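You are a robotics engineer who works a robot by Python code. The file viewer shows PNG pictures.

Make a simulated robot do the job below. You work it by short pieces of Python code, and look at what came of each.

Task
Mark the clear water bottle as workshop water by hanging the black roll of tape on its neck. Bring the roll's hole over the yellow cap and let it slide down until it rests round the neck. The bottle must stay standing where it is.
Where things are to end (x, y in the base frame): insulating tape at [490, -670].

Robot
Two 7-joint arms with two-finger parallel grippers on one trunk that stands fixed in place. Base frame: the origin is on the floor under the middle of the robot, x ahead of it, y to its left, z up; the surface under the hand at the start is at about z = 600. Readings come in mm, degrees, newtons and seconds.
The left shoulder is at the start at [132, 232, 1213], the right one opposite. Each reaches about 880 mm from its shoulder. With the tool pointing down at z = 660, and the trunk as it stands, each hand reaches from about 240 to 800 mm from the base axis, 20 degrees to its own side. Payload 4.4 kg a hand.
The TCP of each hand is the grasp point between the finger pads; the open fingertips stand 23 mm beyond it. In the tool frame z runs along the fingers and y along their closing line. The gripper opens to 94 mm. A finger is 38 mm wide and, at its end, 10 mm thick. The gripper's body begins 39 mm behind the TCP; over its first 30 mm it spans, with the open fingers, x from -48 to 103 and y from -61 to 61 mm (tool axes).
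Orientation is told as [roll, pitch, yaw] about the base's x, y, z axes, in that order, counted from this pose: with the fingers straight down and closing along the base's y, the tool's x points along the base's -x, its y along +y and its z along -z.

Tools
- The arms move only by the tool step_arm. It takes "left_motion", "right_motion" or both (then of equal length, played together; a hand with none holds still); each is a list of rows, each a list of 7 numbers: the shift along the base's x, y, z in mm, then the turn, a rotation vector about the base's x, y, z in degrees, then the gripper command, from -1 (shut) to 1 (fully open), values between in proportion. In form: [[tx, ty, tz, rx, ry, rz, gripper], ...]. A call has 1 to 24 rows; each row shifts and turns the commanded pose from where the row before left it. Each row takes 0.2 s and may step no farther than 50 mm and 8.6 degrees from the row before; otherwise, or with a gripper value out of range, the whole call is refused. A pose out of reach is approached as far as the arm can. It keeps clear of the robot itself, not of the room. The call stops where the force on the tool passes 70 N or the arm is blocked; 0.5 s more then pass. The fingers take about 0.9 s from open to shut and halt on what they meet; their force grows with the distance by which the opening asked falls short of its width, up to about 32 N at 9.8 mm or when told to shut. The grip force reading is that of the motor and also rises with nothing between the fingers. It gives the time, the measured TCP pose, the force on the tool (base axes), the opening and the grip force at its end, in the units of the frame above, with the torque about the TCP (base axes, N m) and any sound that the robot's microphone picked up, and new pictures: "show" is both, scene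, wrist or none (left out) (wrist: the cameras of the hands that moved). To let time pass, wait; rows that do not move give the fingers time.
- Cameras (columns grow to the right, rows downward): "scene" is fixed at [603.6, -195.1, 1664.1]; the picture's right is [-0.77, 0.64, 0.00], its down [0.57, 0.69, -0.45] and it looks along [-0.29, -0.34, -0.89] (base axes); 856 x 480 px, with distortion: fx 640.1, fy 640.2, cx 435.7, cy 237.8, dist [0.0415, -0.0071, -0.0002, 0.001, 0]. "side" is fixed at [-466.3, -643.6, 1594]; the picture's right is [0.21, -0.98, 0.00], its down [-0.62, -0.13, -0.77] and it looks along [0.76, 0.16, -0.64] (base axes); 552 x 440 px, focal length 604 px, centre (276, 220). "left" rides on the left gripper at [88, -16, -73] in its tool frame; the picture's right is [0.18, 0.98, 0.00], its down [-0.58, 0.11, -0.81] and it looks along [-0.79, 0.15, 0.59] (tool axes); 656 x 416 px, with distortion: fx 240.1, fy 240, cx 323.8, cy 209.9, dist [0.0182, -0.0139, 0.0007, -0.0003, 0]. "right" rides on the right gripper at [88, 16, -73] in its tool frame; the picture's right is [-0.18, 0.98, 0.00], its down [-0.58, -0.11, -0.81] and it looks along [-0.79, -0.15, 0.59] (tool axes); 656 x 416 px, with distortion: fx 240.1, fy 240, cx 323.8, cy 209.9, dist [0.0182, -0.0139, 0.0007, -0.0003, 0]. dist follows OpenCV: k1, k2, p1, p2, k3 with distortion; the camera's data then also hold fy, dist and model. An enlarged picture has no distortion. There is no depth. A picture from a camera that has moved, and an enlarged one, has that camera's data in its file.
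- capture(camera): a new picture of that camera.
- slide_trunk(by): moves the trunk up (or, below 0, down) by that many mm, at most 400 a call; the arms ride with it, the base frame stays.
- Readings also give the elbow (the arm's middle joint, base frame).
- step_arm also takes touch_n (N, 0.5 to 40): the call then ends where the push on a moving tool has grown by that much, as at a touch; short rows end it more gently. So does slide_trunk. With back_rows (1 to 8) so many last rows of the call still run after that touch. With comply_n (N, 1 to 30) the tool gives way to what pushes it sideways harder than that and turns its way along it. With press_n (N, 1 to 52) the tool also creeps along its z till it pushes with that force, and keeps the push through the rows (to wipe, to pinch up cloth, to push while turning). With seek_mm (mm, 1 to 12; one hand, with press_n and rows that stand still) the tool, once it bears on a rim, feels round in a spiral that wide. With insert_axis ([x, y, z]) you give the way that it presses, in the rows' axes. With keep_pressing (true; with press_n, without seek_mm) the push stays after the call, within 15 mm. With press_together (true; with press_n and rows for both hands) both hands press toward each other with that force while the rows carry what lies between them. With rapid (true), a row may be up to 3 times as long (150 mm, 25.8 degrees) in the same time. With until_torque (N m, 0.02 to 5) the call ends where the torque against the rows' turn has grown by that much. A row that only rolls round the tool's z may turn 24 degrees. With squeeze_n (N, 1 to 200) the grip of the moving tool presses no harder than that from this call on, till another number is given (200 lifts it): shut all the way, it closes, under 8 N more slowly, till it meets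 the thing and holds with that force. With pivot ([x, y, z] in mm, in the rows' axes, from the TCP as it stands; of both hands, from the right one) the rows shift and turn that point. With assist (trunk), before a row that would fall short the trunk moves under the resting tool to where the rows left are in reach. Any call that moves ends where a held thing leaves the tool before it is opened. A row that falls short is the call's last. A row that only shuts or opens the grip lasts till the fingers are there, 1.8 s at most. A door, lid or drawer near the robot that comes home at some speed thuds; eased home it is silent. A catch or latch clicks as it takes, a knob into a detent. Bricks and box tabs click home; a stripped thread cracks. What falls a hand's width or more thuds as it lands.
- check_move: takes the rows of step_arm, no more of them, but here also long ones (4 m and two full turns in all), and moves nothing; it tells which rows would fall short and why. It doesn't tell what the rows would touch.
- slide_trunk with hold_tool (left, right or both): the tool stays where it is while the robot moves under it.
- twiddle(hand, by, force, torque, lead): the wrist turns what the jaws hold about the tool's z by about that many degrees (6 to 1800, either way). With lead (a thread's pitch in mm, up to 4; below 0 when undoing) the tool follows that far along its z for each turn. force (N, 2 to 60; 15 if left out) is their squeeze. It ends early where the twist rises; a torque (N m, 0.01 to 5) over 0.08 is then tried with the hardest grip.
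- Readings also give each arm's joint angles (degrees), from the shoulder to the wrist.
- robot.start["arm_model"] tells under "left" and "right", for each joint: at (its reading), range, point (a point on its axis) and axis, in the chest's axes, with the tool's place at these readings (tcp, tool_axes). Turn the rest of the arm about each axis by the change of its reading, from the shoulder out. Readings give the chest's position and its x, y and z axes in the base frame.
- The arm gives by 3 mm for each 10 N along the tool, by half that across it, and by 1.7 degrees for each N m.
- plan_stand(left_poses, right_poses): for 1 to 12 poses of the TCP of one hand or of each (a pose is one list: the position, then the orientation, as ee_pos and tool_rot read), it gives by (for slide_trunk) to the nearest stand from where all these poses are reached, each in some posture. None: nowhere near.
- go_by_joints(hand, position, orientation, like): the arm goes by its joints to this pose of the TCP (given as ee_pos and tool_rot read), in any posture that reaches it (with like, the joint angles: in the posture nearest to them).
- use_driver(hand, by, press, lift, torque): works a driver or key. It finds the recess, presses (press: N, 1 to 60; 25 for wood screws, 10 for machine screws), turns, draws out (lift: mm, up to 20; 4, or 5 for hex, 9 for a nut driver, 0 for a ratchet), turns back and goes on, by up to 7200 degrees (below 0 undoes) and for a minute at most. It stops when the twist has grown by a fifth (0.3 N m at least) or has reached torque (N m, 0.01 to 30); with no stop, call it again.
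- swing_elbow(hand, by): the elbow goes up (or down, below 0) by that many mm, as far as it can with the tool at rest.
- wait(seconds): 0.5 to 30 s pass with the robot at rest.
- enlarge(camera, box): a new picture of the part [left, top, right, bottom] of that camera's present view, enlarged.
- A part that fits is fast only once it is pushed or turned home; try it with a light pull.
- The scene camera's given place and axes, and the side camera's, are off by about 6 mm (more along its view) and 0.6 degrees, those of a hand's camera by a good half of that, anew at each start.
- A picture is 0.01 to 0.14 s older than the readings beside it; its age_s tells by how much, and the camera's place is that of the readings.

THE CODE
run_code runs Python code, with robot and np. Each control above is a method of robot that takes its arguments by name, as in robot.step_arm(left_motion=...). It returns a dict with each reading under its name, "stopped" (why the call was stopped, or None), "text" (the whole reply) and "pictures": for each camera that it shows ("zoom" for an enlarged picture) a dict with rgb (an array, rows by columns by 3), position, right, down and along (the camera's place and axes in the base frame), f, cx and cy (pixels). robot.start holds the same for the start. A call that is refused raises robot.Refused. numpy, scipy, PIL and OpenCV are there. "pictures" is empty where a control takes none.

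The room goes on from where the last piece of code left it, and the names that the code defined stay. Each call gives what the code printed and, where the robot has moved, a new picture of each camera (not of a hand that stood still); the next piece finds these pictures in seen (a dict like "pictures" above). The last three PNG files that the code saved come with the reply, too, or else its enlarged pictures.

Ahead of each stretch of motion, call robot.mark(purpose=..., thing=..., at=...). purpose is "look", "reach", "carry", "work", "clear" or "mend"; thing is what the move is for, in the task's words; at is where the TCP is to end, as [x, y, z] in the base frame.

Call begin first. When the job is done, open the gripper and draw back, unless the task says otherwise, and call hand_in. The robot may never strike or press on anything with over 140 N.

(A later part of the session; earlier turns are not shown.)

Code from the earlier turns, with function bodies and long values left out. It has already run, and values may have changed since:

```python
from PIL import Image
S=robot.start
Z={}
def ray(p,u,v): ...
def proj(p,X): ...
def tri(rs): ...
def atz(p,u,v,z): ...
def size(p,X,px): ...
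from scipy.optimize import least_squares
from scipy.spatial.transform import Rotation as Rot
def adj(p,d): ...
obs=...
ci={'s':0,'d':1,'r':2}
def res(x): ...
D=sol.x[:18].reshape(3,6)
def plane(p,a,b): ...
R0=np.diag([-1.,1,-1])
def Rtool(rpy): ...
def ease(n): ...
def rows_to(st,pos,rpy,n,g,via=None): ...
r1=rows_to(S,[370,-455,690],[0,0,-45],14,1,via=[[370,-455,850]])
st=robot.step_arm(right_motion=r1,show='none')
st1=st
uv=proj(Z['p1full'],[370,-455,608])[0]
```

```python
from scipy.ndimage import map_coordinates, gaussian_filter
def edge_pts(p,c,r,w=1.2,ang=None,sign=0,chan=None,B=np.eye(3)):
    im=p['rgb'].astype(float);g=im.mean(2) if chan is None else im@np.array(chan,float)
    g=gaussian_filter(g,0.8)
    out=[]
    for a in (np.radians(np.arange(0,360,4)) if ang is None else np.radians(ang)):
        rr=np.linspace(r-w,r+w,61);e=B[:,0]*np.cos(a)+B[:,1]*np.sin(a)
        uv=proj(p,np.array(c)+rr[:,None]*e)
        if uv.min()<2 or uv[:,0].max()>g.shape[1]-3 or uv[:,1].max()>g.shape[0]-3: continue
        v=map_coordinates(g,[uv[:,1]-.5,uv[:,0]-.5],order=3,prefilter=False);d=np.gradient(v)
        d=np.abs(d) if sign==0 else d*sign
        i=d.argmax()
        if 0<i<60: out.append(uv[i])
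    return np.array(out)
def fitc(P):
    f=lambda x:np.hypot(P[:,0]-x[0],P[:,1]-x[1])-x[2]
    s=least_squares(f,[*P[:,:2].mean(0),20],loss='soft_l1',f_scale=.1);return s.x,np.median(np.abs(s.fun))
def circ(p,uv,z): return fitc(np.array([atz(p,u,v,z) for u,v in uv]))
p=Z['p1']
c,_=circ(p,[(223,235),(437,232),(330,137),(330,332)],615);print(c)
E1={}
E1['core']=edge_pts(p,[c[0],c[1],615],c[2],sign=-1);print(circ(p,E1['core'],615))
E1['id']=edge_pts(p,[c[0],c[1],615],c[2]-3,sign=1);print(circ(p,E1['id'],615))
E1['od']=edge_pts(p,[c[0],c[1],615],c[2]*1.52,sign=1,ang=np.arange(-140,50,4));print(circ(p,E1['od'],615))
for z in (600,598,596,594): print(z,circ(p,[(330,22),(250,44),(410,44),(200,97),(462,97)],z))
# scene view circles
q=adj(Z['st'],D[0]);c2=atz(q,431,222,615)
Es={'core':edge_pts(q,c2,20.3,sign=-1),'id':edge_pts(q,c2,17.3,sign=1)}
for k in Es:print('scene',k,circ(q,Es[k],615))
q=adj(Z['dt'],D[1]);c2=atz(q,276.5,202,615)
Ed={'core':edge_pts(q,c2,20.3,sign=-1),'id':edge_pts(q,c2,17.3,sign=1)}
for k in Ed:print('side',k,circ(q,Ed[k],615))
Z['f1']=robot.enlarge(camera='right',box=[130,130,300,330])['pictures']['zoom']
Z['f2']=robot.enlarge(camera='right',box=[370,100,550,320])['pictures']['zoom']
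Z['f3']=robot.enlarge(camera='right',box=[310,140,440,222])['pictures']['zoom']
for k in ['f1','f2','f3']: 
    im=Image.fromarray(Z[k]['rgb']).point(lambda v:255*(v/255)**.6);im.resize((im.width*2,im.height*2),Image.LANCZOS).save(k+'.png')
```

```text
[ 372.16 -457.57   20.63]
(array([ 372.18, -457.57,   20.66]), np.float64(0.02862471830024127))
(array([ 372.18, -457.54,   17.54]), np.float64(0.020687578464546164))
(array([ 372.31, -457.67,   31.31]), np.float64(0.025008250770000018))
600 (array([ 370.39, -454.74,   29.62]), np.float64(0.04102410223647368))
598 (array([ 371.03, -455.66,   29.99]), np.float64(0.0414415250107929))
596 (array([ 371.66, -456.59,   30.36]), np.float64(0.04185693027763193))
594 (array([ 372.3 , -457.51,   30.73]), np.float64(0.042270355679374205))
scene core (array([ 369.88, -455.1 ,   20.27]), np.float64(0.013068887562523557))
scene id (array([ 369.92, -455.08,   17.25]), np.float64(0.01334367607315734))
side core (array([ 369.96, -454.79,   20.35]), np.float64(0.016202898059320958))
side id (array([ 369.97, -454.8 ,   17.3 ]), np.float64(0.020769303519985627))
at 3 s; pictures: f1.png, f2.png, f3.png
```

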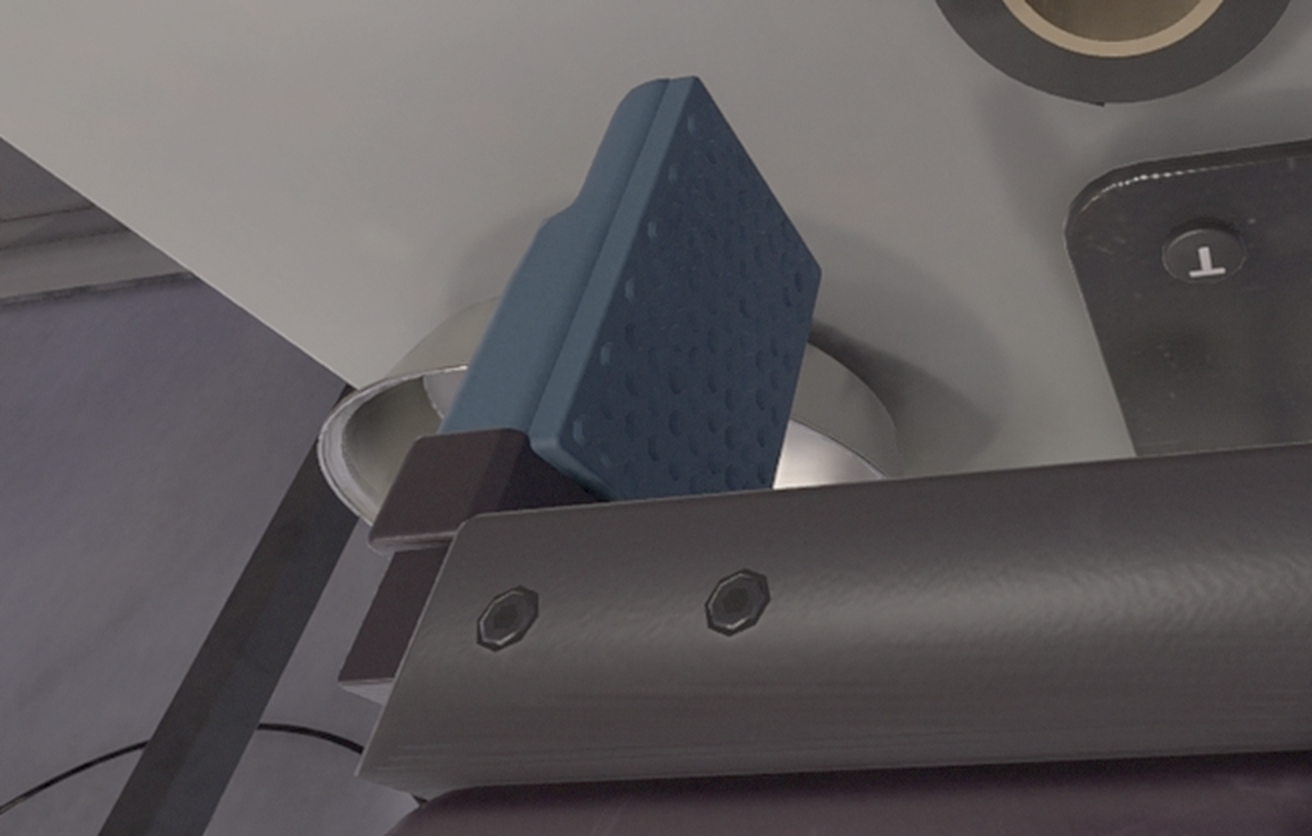

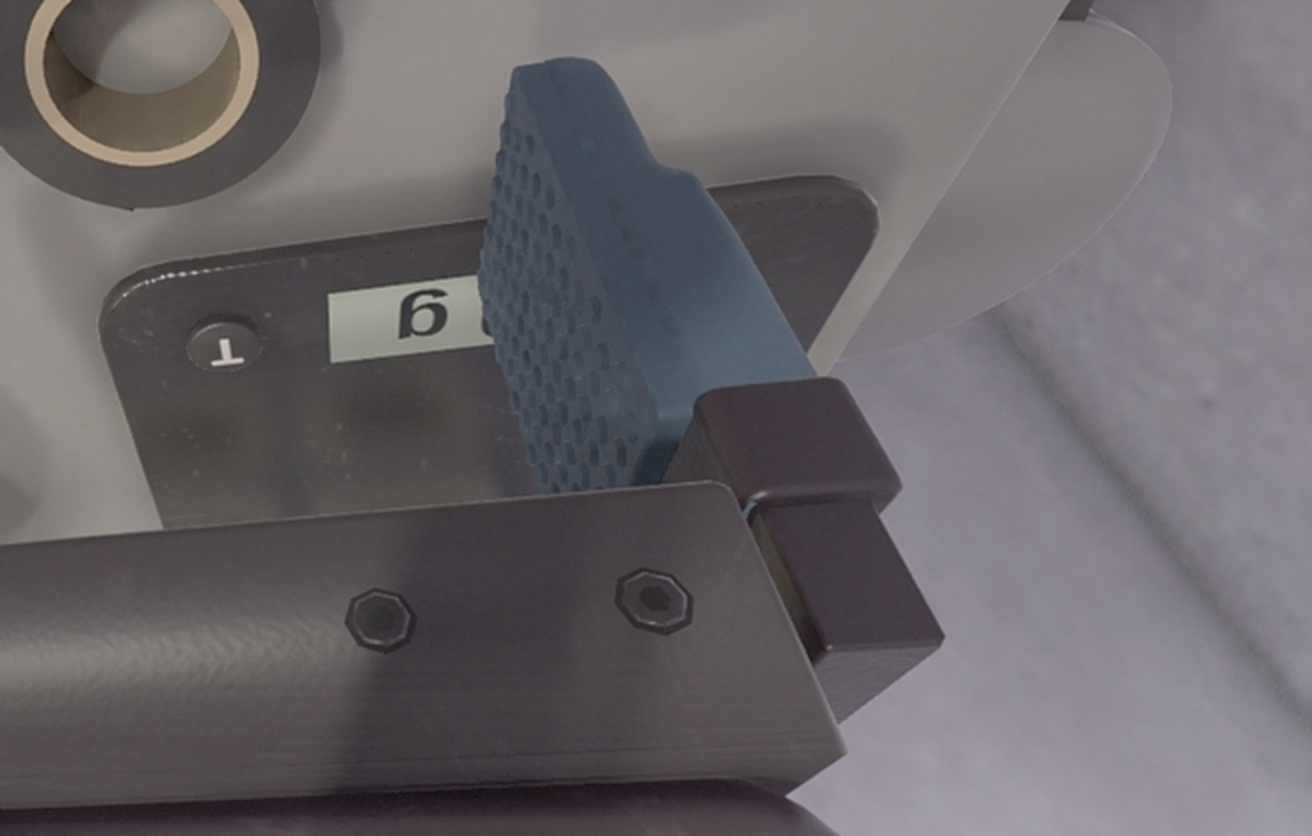

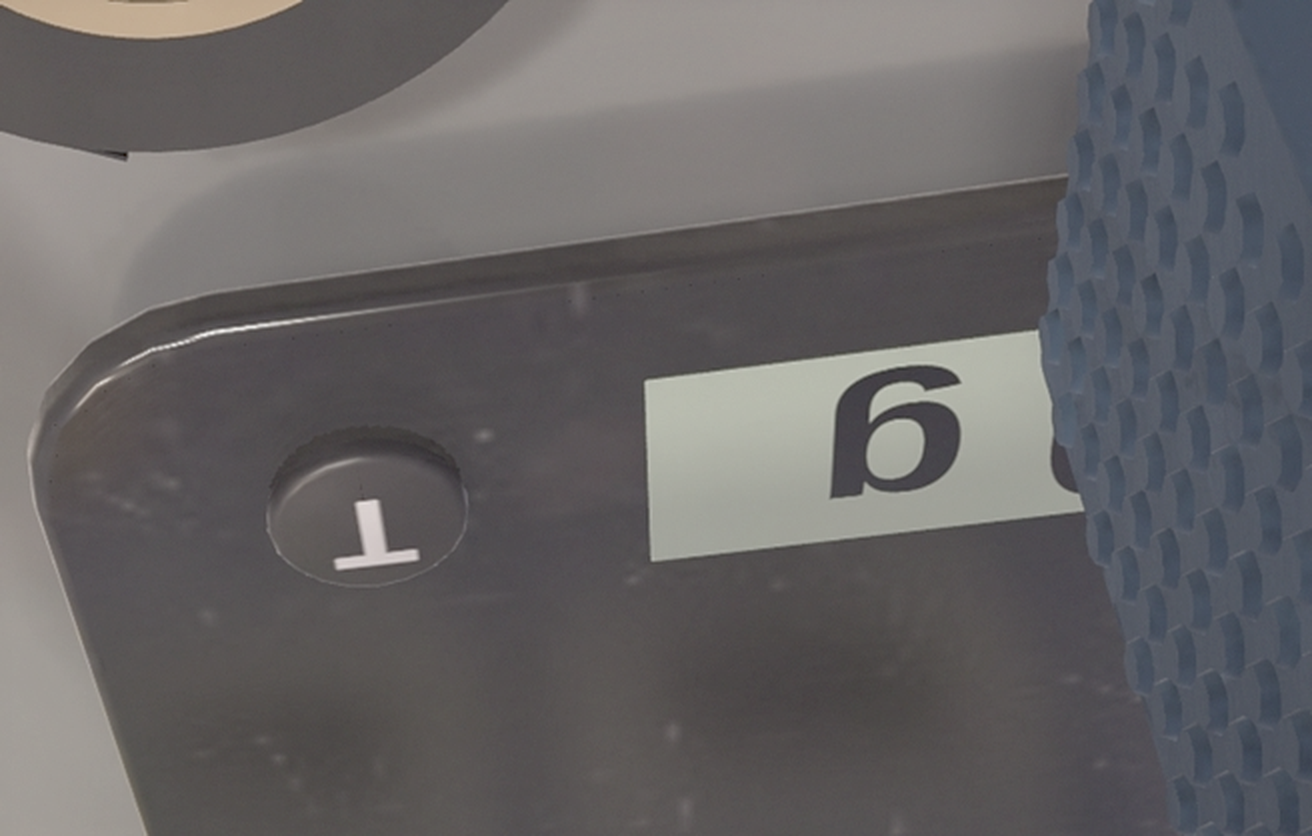

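```python
def adjh(p,stt,d,e=np.zeros(6)):
    Rt=Rtool(stt['right_tool_rot'])
    return adj(p,np.r_[Rt@d[:3],Rt@d[3:6]]+e)
HS={'r1':0,'rb':0,'p1':1,'f1':1,'f2':1,'f3':1,'p1full':1};STS=[S,st1]
def cam(k,d):
    if k in HS: return adjh(Z[k],STS[HS[k]],d[2],d[3+HS[k]])
    return adj(Z[k],d[ci[k[0]]])
obs['C'].append(('f3',322.5,190));obs['D'].append(('f3',325.5,280.7))
obs['C'].append(('st',168,318));obs['D'].append(('st',72,311))
obs['C'].append(('dt',397,49));obs['D'].append(('dt',463,18))
obs['T']=[('f3',188.3,280),('st',116,216),('dt',485,74.5)]
del obs['tape']
Z['sfull']=S['pictures']['scene'];Z['dfull']=S['pictures']['side']
names=list(obs)
sym=[((507,619),(654,601)),((738,602),(380,620)),((358,774),(846,752)),((339,683),(944,637)),((556,445),(658,424))]
def t2b(stt,v): return np.array(stt['right_ee_pos'])+Rtool(stt['right_tool_rot'])@np.array(v,float)
def b2t(stt,v): return Rtool(stt['right_tool_rot']).T@(np.array(v,float)-stt['right_ee_pos'])
def err(q,X,uv): return (proj(q,X)[0]-uv)*((X-q['position'])@q['along'])/q['f']
def backz(q,uv,z):
    d=q['along']+((uv[:,0]-q['cx'])/q['f'])[:,None]*q['right']+((uv[:,1]-q['cy'])/q['f'])[:,None]*q['down']
    return q['position']+d*((z-q['position'][2])/d[:,2])[:,None]
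def cres(q,uv,c,r,s=.05):
    P=backz(q,uv,c[2]);return list((np.hypot(P[:,0]-c[0],P[:,1]-c[1])-r)/s*np.sqrt(8/len(uv)))
def unpack(x):
    n=3+len(STS);d=x[:6*n].reshape(n,6);x=x[6*n:];P=x[:3*len(names)].reshape(-1,3);x=x[3*len(names):]
    return d,P,x[:15].reshape(5,3),x[15:20],x[20:]
def res(x):
    d,P,Sy,tp,_=unpack(x)
    sig=np.array([[6,6,6,.5,.5,.5]]*2+[[2,2,2,.3,.3,.3]]+[[.3,.3,.3,.08,.08,.08]]*len(STS))
    r=list((d/sig).ravel());Q={k:cam(k,d) for k in Z if k in HS or k[0] in 'sd'}
    for n,X in zip(names,P):
        for k,u,v in obs[n]: r+=list(err(Q[k],X,[u,v])/0.5)
    r+=list((P[names.index('cap')][:2]-[490,-670])/4)
    r+=[(P[0,2]-P[i,2])/0.3 for i in (1,2,3,4)]
    for (a,b),X in zip(sym,Sy):
        r+=list(err(Q['f1'],t2b(st1,X*[1,-1,1]),np.array(a)/2)/.25)+list(err(Q['f2'],t2b(st1,X),np.array(b)/2)/.25)
    for k,X,uv in [('f1',[18.7,-47.2,22.7],(695,76)),('f1',[-18.7,-47.2,22.7],(822,270)),('f2',[18.7,47.2,22.7],(515,68)),('f2',[-18.7,47.2,22.7],(482,278))]:
        r+=list(err(Q[k],t2b(st1,X),np.array(uv)/2)/.7)
    for k,E in(('p1',E1),('st',Es),('dt',Ed)):
        r+=cres(Q[k],E['core'],tp[:3],tp[3],.1)+cres(Q[k],E['id'],tp[:3],tp[4],.1)
    return np.array(r)
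x0=np.r_[D[:2].ravel(),np.zeros(18),np.concatenate([tri([ray(Z[k],u,v) for k,u,v in obs[n]])[0] for n in names]),[30,38,-45, 30,20,-45, 33,45,-55, 20,60,-45, 19,47,-22],[371,-456,616,20.4,17.3]]
sol=least_squares(res,x0,x_scale='jac');d,P,Sy,tp,_=unpack(sol.x);print(sol.cost,len(sol.fun));print(d);print(Sy);print('tape',tp)
for n,X in zip(names,P):print(n,X)
q=cam('p1',d);print(circ(q,E1['od'],tp[2]))
for z in (600,598,596,594,592): print(z,np.hypot(*(atz(q,330,22,z)[:2]-tp[:2])),np.hypot(*(atz(q,330,266,z)[:2]-tp[:2])))
for k,X,uv in [('f1',[18.7,-47.2,22.7],(695,76)),('f1',[-18.7,-47.2,22.7],(822,270)),('f2',[18.7,47.2,22.7],(515,68)),('f2',[-18.7,47.2,22.7],(482,278))]:
    print(err(cam(k,d),t2b(st1,X),np.array(uv)/2))
```

```text
22.919842412262334 666
[[  2.45   4.59  -1.6    0.36  -0.57  -0.08]
 [  4.96   3.34 -10.03   0.07   0.12   0.03]
 [ -1.98  -1.13  -2.34   0.2    0.34  -0.17]
 [  0.05  -0.14   0.05  -0.07   0.03   0.02]
 [  0.08   0.09   0.01   0.04  -0.04  -0.01]]
[[ 26.97  38.25 -48.29]
 [ 26.8   21.01 -48.18]
 [ 26.34  45.71 -58.02]
 [ 19.39  58.12 -49.17]
 [ 19.97  46.01 -29.8 ]]
tape [ 371.09 -457.54  619.96   20.18   17.16]
A [ 478.9  -437.93  619.53]
B [ 495.77 -454.71  619.53]
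C [ 436.73 -480.    619.54]
D [ 453.74 -496.83  619.44]
H [ 590.02 -590.93  619.6 ]
S1 [ 603.9  -699.66  723.86]
S2 [ 559.14 -747.38  724.21]
cap [ 488.52 -672.39  815.58]
T [ 430.51 -508.04  622.09]
(array([ 371.1 , -457.56,   30.67]), np.float64(0.021204232296980763))
600 30.269831527293952 17.91480017954941
598 29.526045713219432 19.24823189864323
596 28.782260298055405 20.58166362233683
594 28.038475313547945 21.915095349790676
592 27.294690794903445 23.248527080357636
[ 0.51 -0.53]
[0.54 0.09]
[-0.   -0.55]
[-0.48  1.48]
at 3 s; pictures: none, as the robot has not moved
```

```python
robot.mark(purpose='reach',thing='black roll of tape',at=[371,-457.5,628])
cmd={'right_ee_pos':[370,-455,690],'right_tool_rot':[0,0,-45]}
st=robot.step_arm(right_motion=rows_to(st,[371.1,-457.5,628],[0,0,-45],6,1),show='none');st2=st
def brief(st): print({k:st[k] for k in('t','stopped','right_ee_pos','right_tool_rot','right_force','right_torque','right_width','right_gripper_force','right_elbow')})
brief(st)
Z['p2']=robot.enlarge(camera='right',box=[230,90,430,250])['pictures']['zoom'];HS['p2']=2;STS.append(st2)
q=adjh(Z['p2'],st2,d[2])
E2={'core':edge_pts(q,tp[:3],20.2,w=2,sign=-1),'id':edge_pts(q,tp[:3],17.2,w=2,sign=1)}
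for k in E2:print(k,len(E2[k]),circ(q,E2[k],tp[2]))
```

```text
{'t': 5.0, 'stopped': None, 'right_ee_pos': [372.9, -457.1, 640.3], 'right_tool_rot': [-2.3, -0.3, -44.6], 'right_force': [-2.2, 0.3, 28.1], 'right_torque': [-0.94, 1.16, -0.04], 'right_width': 93.8, 'right_gripper_force': 0.1, 'right_elbow': [81.3, -549.4, 957.3]}
core 84 (array([ 371.33, -457.37,   20.26]), np.float64(0.8955990119056523))
id 76 (array([ 370.68, -457.13,   17.31]), np.float64(0.7411513123036091))
at 5 s; pictures: scene, right, side, 034_zoom.png
```

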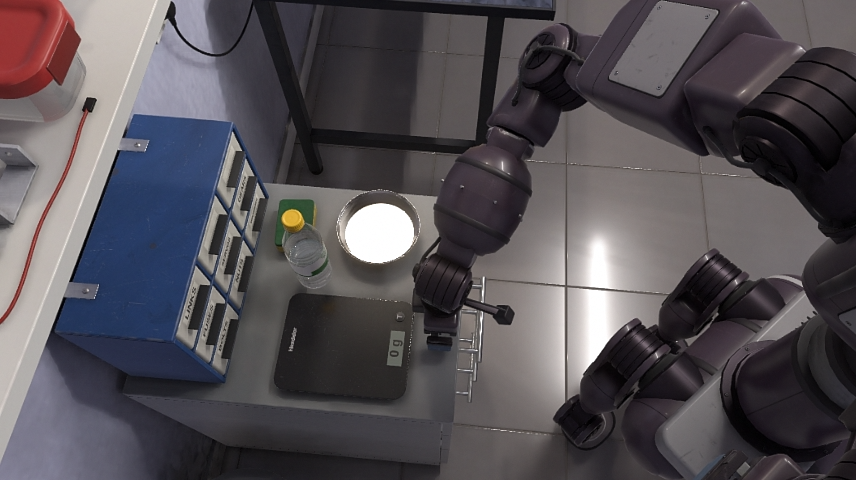

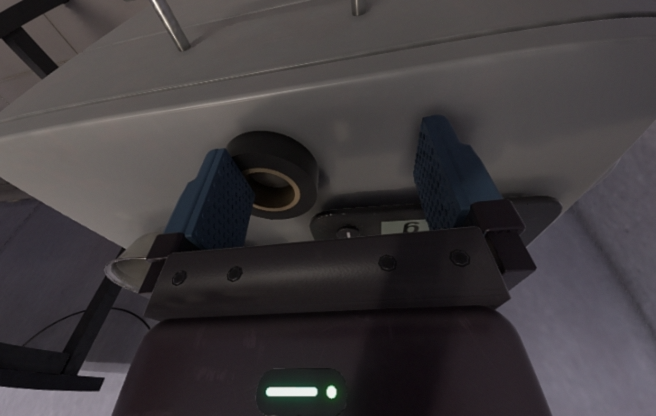

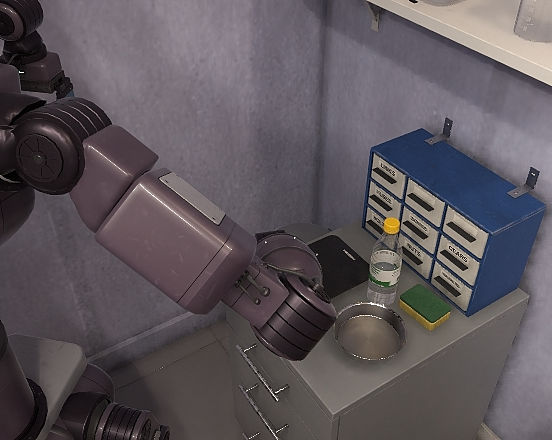

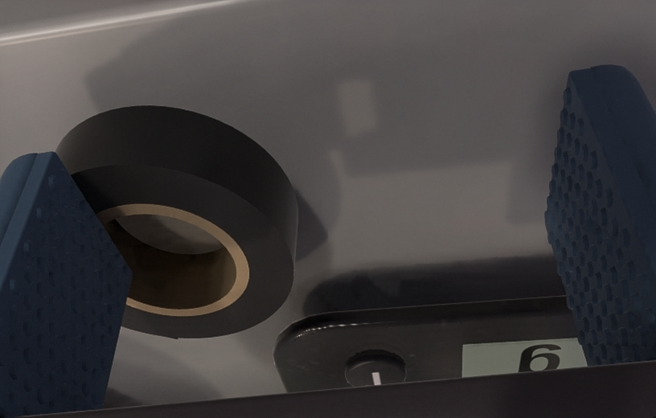

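```python
robot.mark(purpose='mend',thing='black roll of tape',at=[371,-457.5,662])
print(st['text'])
print('now',circ(q,[(249,272),(140,204),(185,316),(210,222),(127,305)],620))
st=robot.step_arm(right_motion=[[0,0,8,0,0,0,1],[0,0,14,0,0,0,1],[0,0,8,0,0,0,1]],show='none');st3=st;brief(st)
Z['p3']=robot.enlarge(camera='right',box=[190,70,390,220])['pictures']['zoom']
```

```text
t: 5.0
left_ee_pos: [386.3, -27.0, 1062.5]
left_tool_rot: [-0.1, -0.1, 0.0]
left_force: [0.6, 0.4, 0.2]
left_torque: [0.0, -0.02, -0.01]
left_width: 94.0
left_gripper_force: 0.1
left_joint angles: [158.8, 28.3, -123.3, 129.4, 132.1, -32.7, 89.3]
left_elbow: [361.3, 175.0, 1502.5]
right_ee_pos: [372.9, -457.1, 640.3]
right_tool_rot: [-2.3, -0.3, -44.6]
right_force: [-2.2, 0.3, 28.1]
right_torque: [-0.94, 1.16, -0.04]
right_width: 93.8
right_gripper_force: 0.1
right_joint angles: [-1.0, 55.7, -19.4, 101.7, 45.1, -68.9, 67.3]
right_elbow: [81.3, -549.4, 957.3]
right joints allow a turn about the tool's z of: [160.0, -330.0]
trunk travel left (down, up): [-188.0, 200.0]
chest position: [93.6, 0.9, 1180.7]
chest axes: [[0.9689, -0.0003, -0.2474], [0.0, 1.0, -0.0014], [0.2474, 0.0014, 0.9689]]
now (array([ 357.03, -498.43,   20.01]), np.float64(0.056868344411650895))
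{'t': 6.1, 'stopped': None, 'right_ee_pos': [374.2, -457.6, 659.2], 'right_tool_rot': [0.1, -0.1, -44.9], 'right_force': [-0.4, -0.5, 0.4], 'right_torque': [-0.03, -0.02, -0.03], 'right_width': 93.8, 'right_gripper_force': 0.0, 'right_elbow': [74.6, -555.2, 971.2]}
at 6 s; pictures: scene, right, side, 037_zoom.png
```

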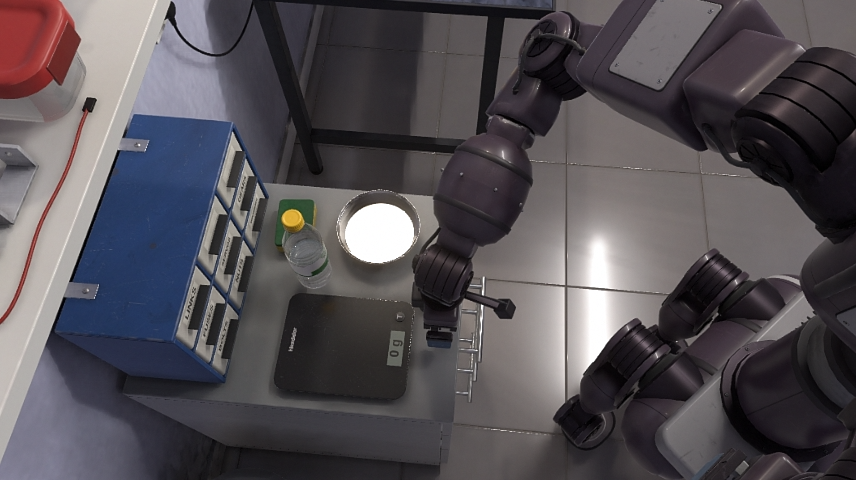

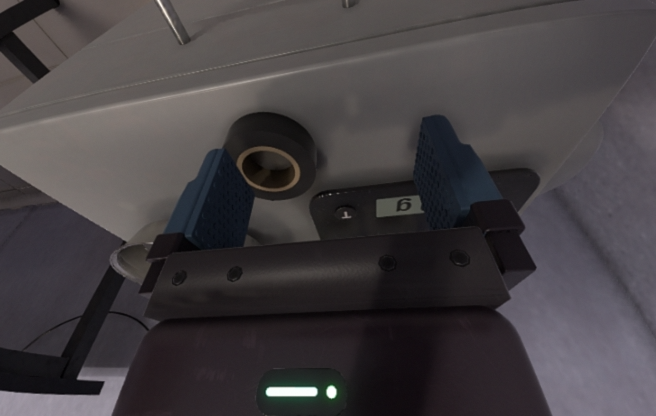

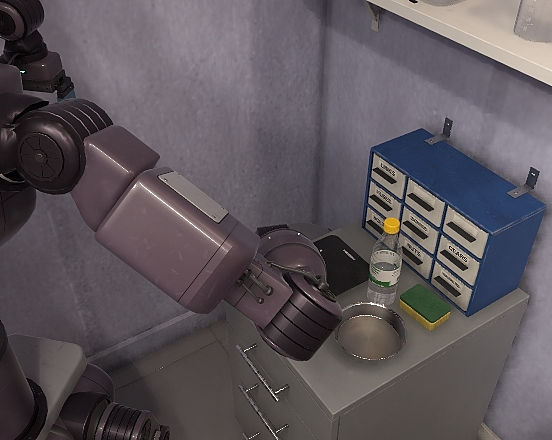

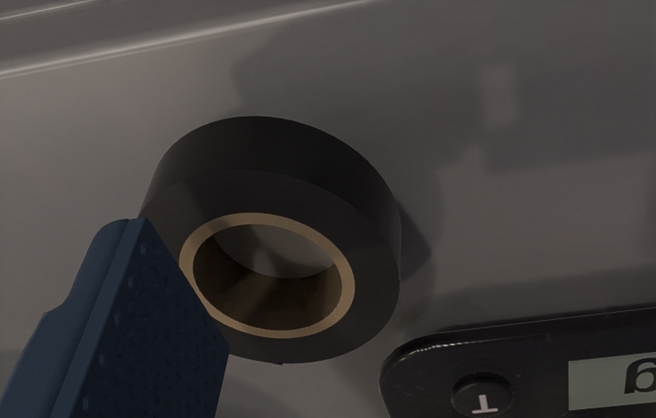

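```python
del HS['p2'];STS[2]=st3;HS['p3']=2
q=adjh(Z['p3'],st3,d[2])
c,_=circ(q,[(355,287),(250,212),(285,337),(180,262)],620);print(c)
E3={'core':edge_pts(q,[c[0],c[1],620],20.2,sign=-1),'id':edge_pts(q,[c[0],c[1],620],17.2,sign=1)}
for k in E3:print(k,len(E3[k]),circ(q,E3[k],620))
print('T',atz(q,485,410,622),'C',atz(q,568,361,619.5))
sc=cam('sfull',d);sd=cam('dfull',d)
print('bowl',tri([ray(sc,378,227),ray(sd,369.5,330.5)]))
print(circ(sc,[(336,227),(420,227),(378,190),(378,264)],650))
print('scale corner',atz(q,395,345,617),atz(q,380,380,617),atz(q,430,330,617))
```

```text
[ 356.58 -497.15   19.81]
core 83 (array([ 356.64, -497.53,   19.97]), np.float64(0.023634548548510992))
id 90 (array([ 356.63, -497.52,   16.95]), np.float64(0.022058212346101058))
T [ 428.81 -507.18  622.  ] C [ 434.88 -479.27  619.5 ]
bowl (array([ 355.73, -657.43,  638.73]), [np.float64(0.3), np.float64(0.3)])
(array([ 357.34, -654.01,   74.13]), np.float64(0.3684896559900608))
scale corner [ 394.82 -502.74  617.  ] [ 399.66 -518.08  617.  ] [ 399.   -492.53  617.  ]
at 6 s; pictures: none, as the robot has not moved
```

```python
robot.mark(purpose='reach',thing='black roll of tape',at=[357.5,-498.3,627])
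st=robot.step_arm(right_motion=rows_to(st,[357.5,-498.3,651],[0,0,-33],5,1,via=[[360,-492,660]]),show='none');st4=st;brief(st)
Z['p4']=robot.enlarge(camera='right',box=[230,80,430,230])['pictures']['zoom'];STS.append(st4);HS['p4']=3
q=adjh(Z['p4'],st4,d[2])
E4={'core':edge_pts(q,[357.3,-498.3,619],20.2,w=2.5,sign=-1),'id':edge_pts(q,[357.3,-498.3,619],17.2,w=2.5,sign=1)}
c,e=circ(q,E4['core'],619);print(c,e,circ(q,E4['id'],619))
if e<0.1 and abs(c[2]-20.2)<.5:
    st=robot.step_arm(right_motion=rows_to(st,[c[0],c[1],627],[0,0,-33],4,1),touch_n=8,show='none');st5=st;brief(st)
    Z['p5']=robot.enlarge(camera='right',box=[230,100,430,250])['pictures']['zoom']
```

```text
{'t': 7.4, 'stopped': None, 'right_ee_pos': [355.3, -498.7, 650.6], 'right_tool_rot': [-0.1, -0.2, -32.7], 'right_force': [0.1, -0.2, 0.2], 'right_torque': [0.02, -0.02, 0.0], 'right_width': 93.8, 'right_gripper_force': 0.1, 'right_elbow': [67.3, -570.6, 993.5]}
[ 356.98 -499.37   20.14] 0.021111215229220548 (array([ 357.  , -499.34,   17.1 ]), np.float64(0.020529054800300983))
{'t': 8.9, 'stopped': None, 'right_ee_pos': [357.0, -500.4, 626.3], 'right_tool_rot': [0.0, 0.2, -33.3], 'right_force': [-0.5, 0.1, -0.3], 'right_torque': [-0.02, -0.02, -0.04], 'right_width': 93.8, 'right_gripper_force': 0.1, 'right_elbow': [72.2, -561.6, 978.3]}
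at 9 s; pictures: scene, right, side, 040_zoom.png, 042_zoom.png
```

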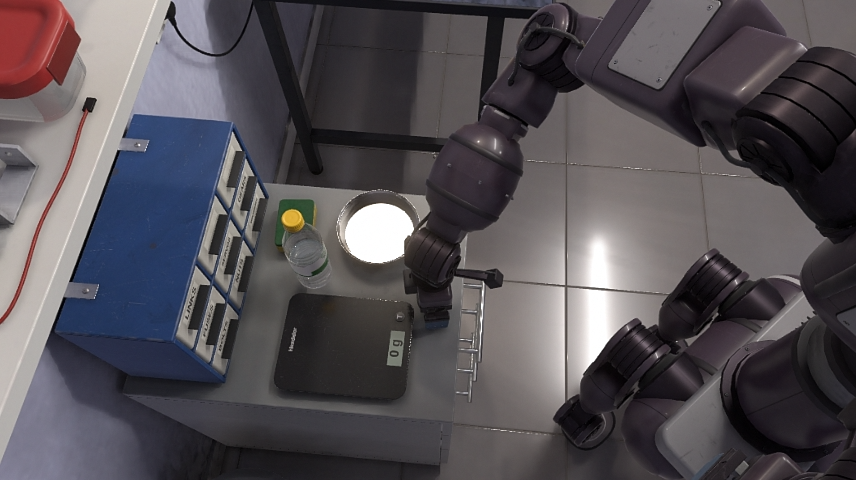

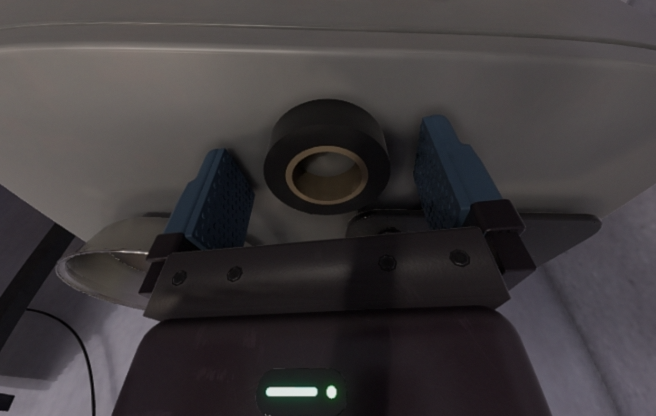

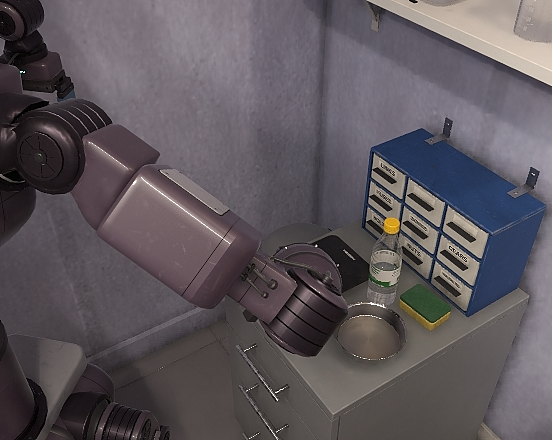

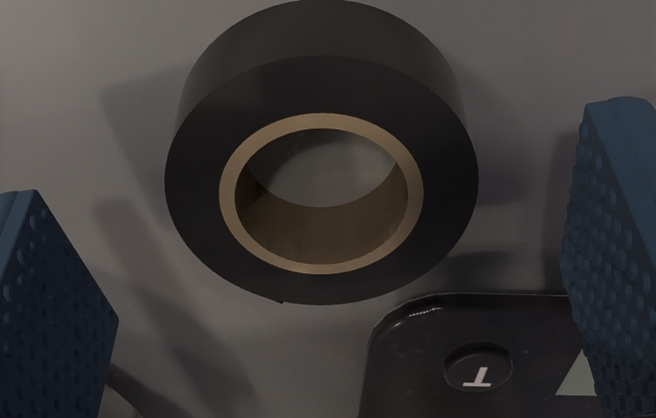

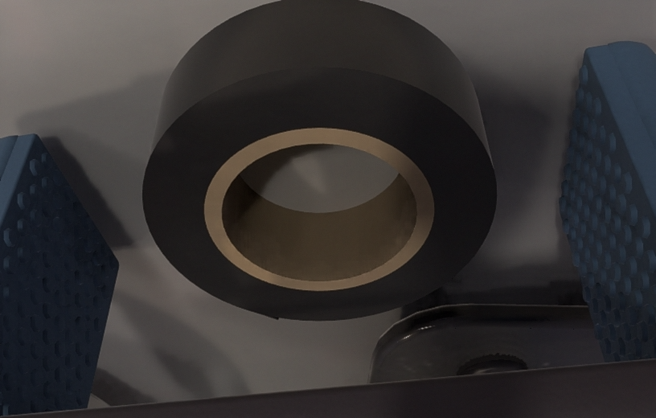

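```python
STS.append(st5);HS['p5']=4
q=adjh(Z['p5'],st5,d[2])
E5={'core':edge_pts(q,[357,-499.4,619],20.2,w=2,sign=-1),'id':edge_pts(q,[357,-499.4,619],17.2,w=2,sign=1)}
print(circ(q,E5['core'],619))
robot.mark(purpose='reach',thing='black roll of tape',at=[357,-500,626])
st=robot.step_arm(right_motion=[[0,0,0,0,0,0,-1]],show='none');brief(st);st6=st
Z['p6']=robot.enlarge(camera='right',box=[230,90,430,240])['pictures']['zoom']
r2=rows_to(st,[488.5,-672,915],[0,0,-33],18,-1,via=[[357,-500,830],[400,-560,930]])
print(np.linalg.norm(np.array(r2)[:,:3],axis=1));print(robot.check_move(right_motion=r2+[[0,0,-130,0,0,0,-1]])['text'])
```

```text
(array([ 357.82, -498.49,   20.23]), np.float64(0.017223604380209423))
{'t': 10.2, 'stopped': None, 'right_ee_pos': [357.1, -500.4, 626.3], 'right_tool_rot': [0.0, 0.2, -33.3], 'right_force': [0.3, -0.2, 0.0], 'right_torque': [-0.01, -0.01, 0.0], 'right_width': 60.8, 'right_gripper_force': 32.5, 'right_elbow': [72.2, -561.6, 978.3]}
[ 5.42 15.17 22.98 28.68 32.26 33.92 33.98 32.91 31.21 29.36 27.69 26.27
 24.84 22.97 20.19 16.14 10.67  3.82]
every row is in reach
at 10 s; pictures: scene, right, side, 045_zoom.png
```

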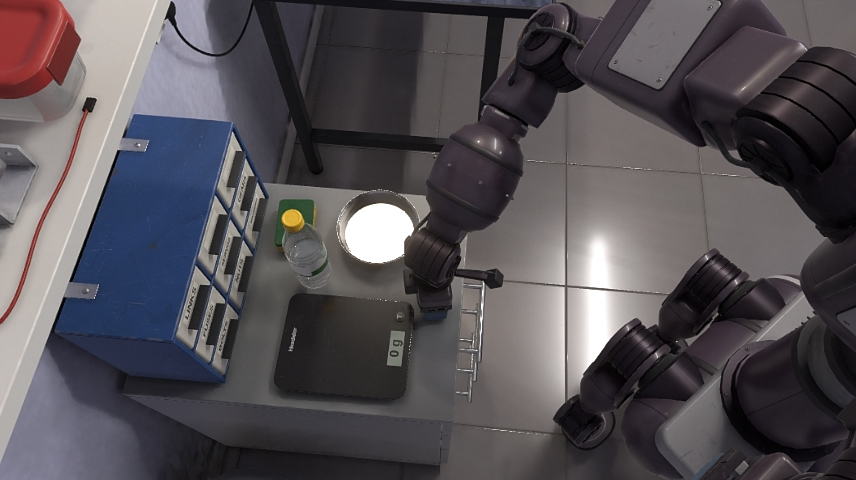

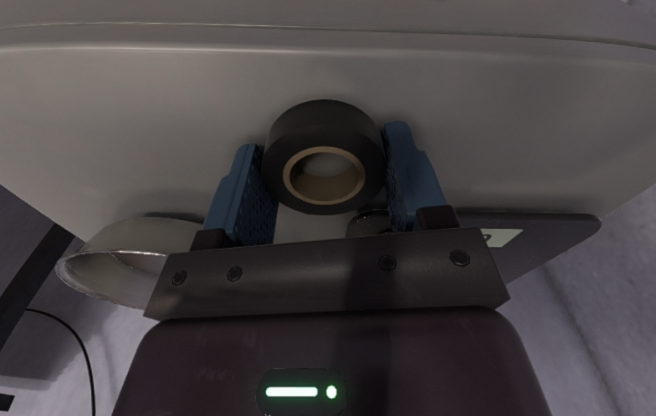

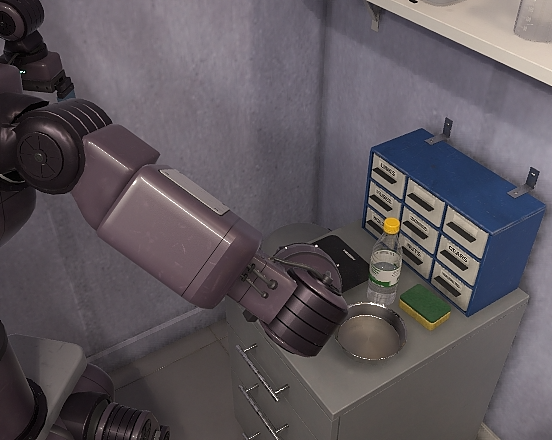

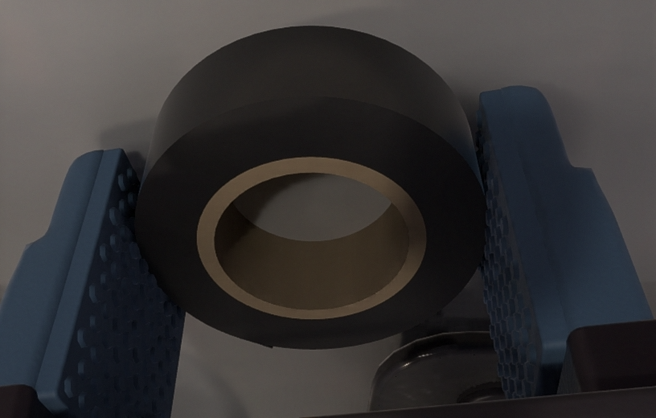

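```python
Z['sc']=robot.enlarge(camera='scene',box=[255,180,335,260])['pictures']['zoom']
Z['dc2']=robot.enlarge(camera='side',box=[355,190,429,264])['pictures']['zoom']
robot.mark(purpose='carry',thing='black roll of tape',at=[488.5,-672,815])
st=robot.step_arm(right_motion=r2,show='none');brief(st);st7=st;STS.append(st7)
Z['p7']=robot.enlarge(camera='right',box=[230,60,430,230])['pictures']['zoom'];HS['p7']=5
Z['p7c']=robot.enlarge(camera='right',box=[270,55,380,125])['pictures']['zoom'];HS['p7c']=5
Z['d7']=robot.enlarge(camera='side',box=[345,150,445,250])['pictures']['zoom']
```

```text
{'t': 14.2, 'stopped': None, 'right_ee_pos': [486.0, -668.7, 915.7], 'right_tool_rot': [-0.1, -0.1, -33.2], 'right_force': [0.2, 0.3, -0.6], 'right_torque': [0.02, 0.0, 0.0], 'right_width': 60.8, 'right_gripper_force': 31.6, 'right_elbow': [150.9, -616.1, 1147.9]}
at 14 s; pictures: scene, right, side, 051_zoom.png, 052_zoom.png, 053_zoom.png
```

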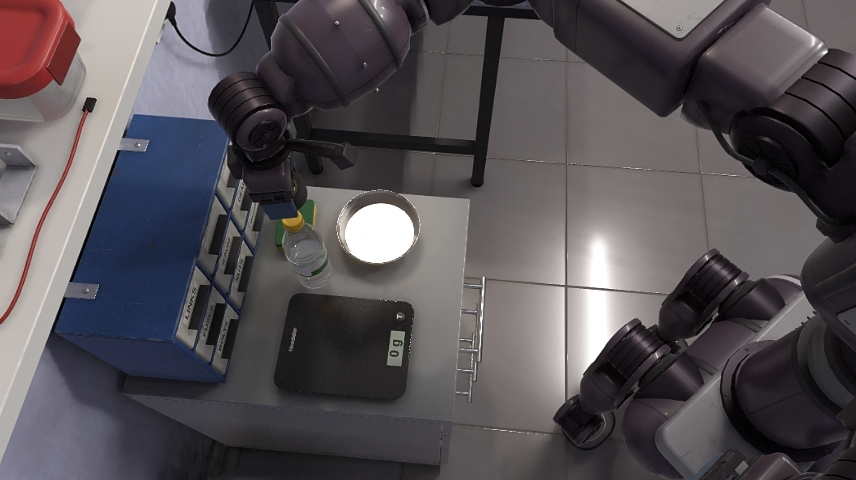

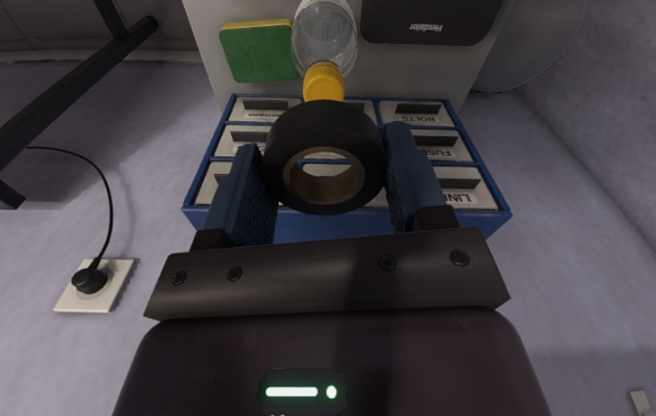

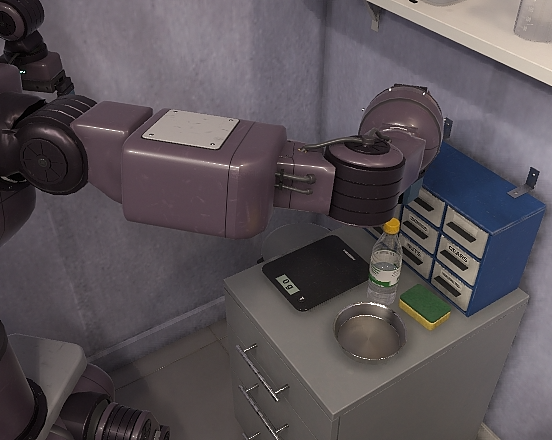

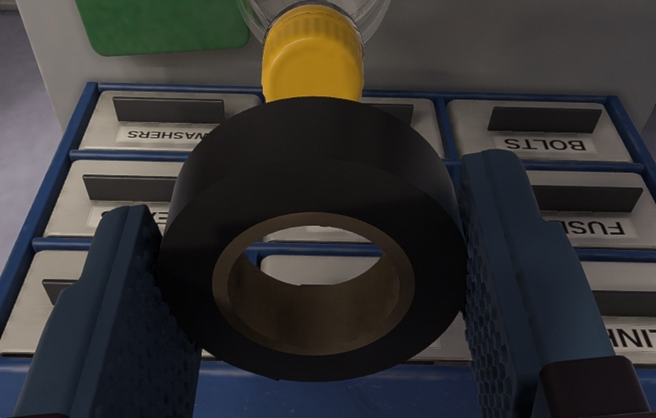

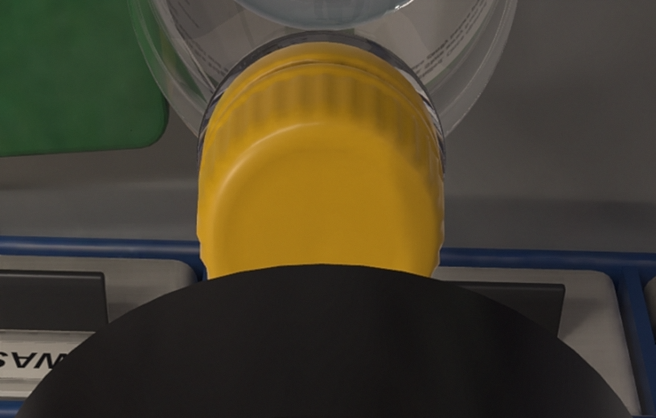

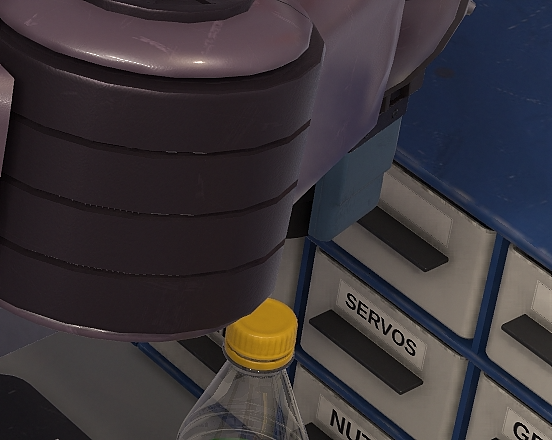

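```python
Z['s7']=robot.enlarge(camera='scene',box=[245,165,325,245])['pictures']['zoom']
Z['p7h']=robot.enlarge(camera='right',box=[350,0,490,140])['pictures']['zoom'];HS['p7h']=5
for k in ['s7','sc','p7h']: 
    im=Image.fromarray(Z[k]['rgb']).point(lambda v:255*(v/255)**.6);im.resize((im.width*2,im.height*2),Image.LANCZOS).save(k+'.png')
```

```text
at 14 s; pictures: s7.png, sc.png, p7h.png
```

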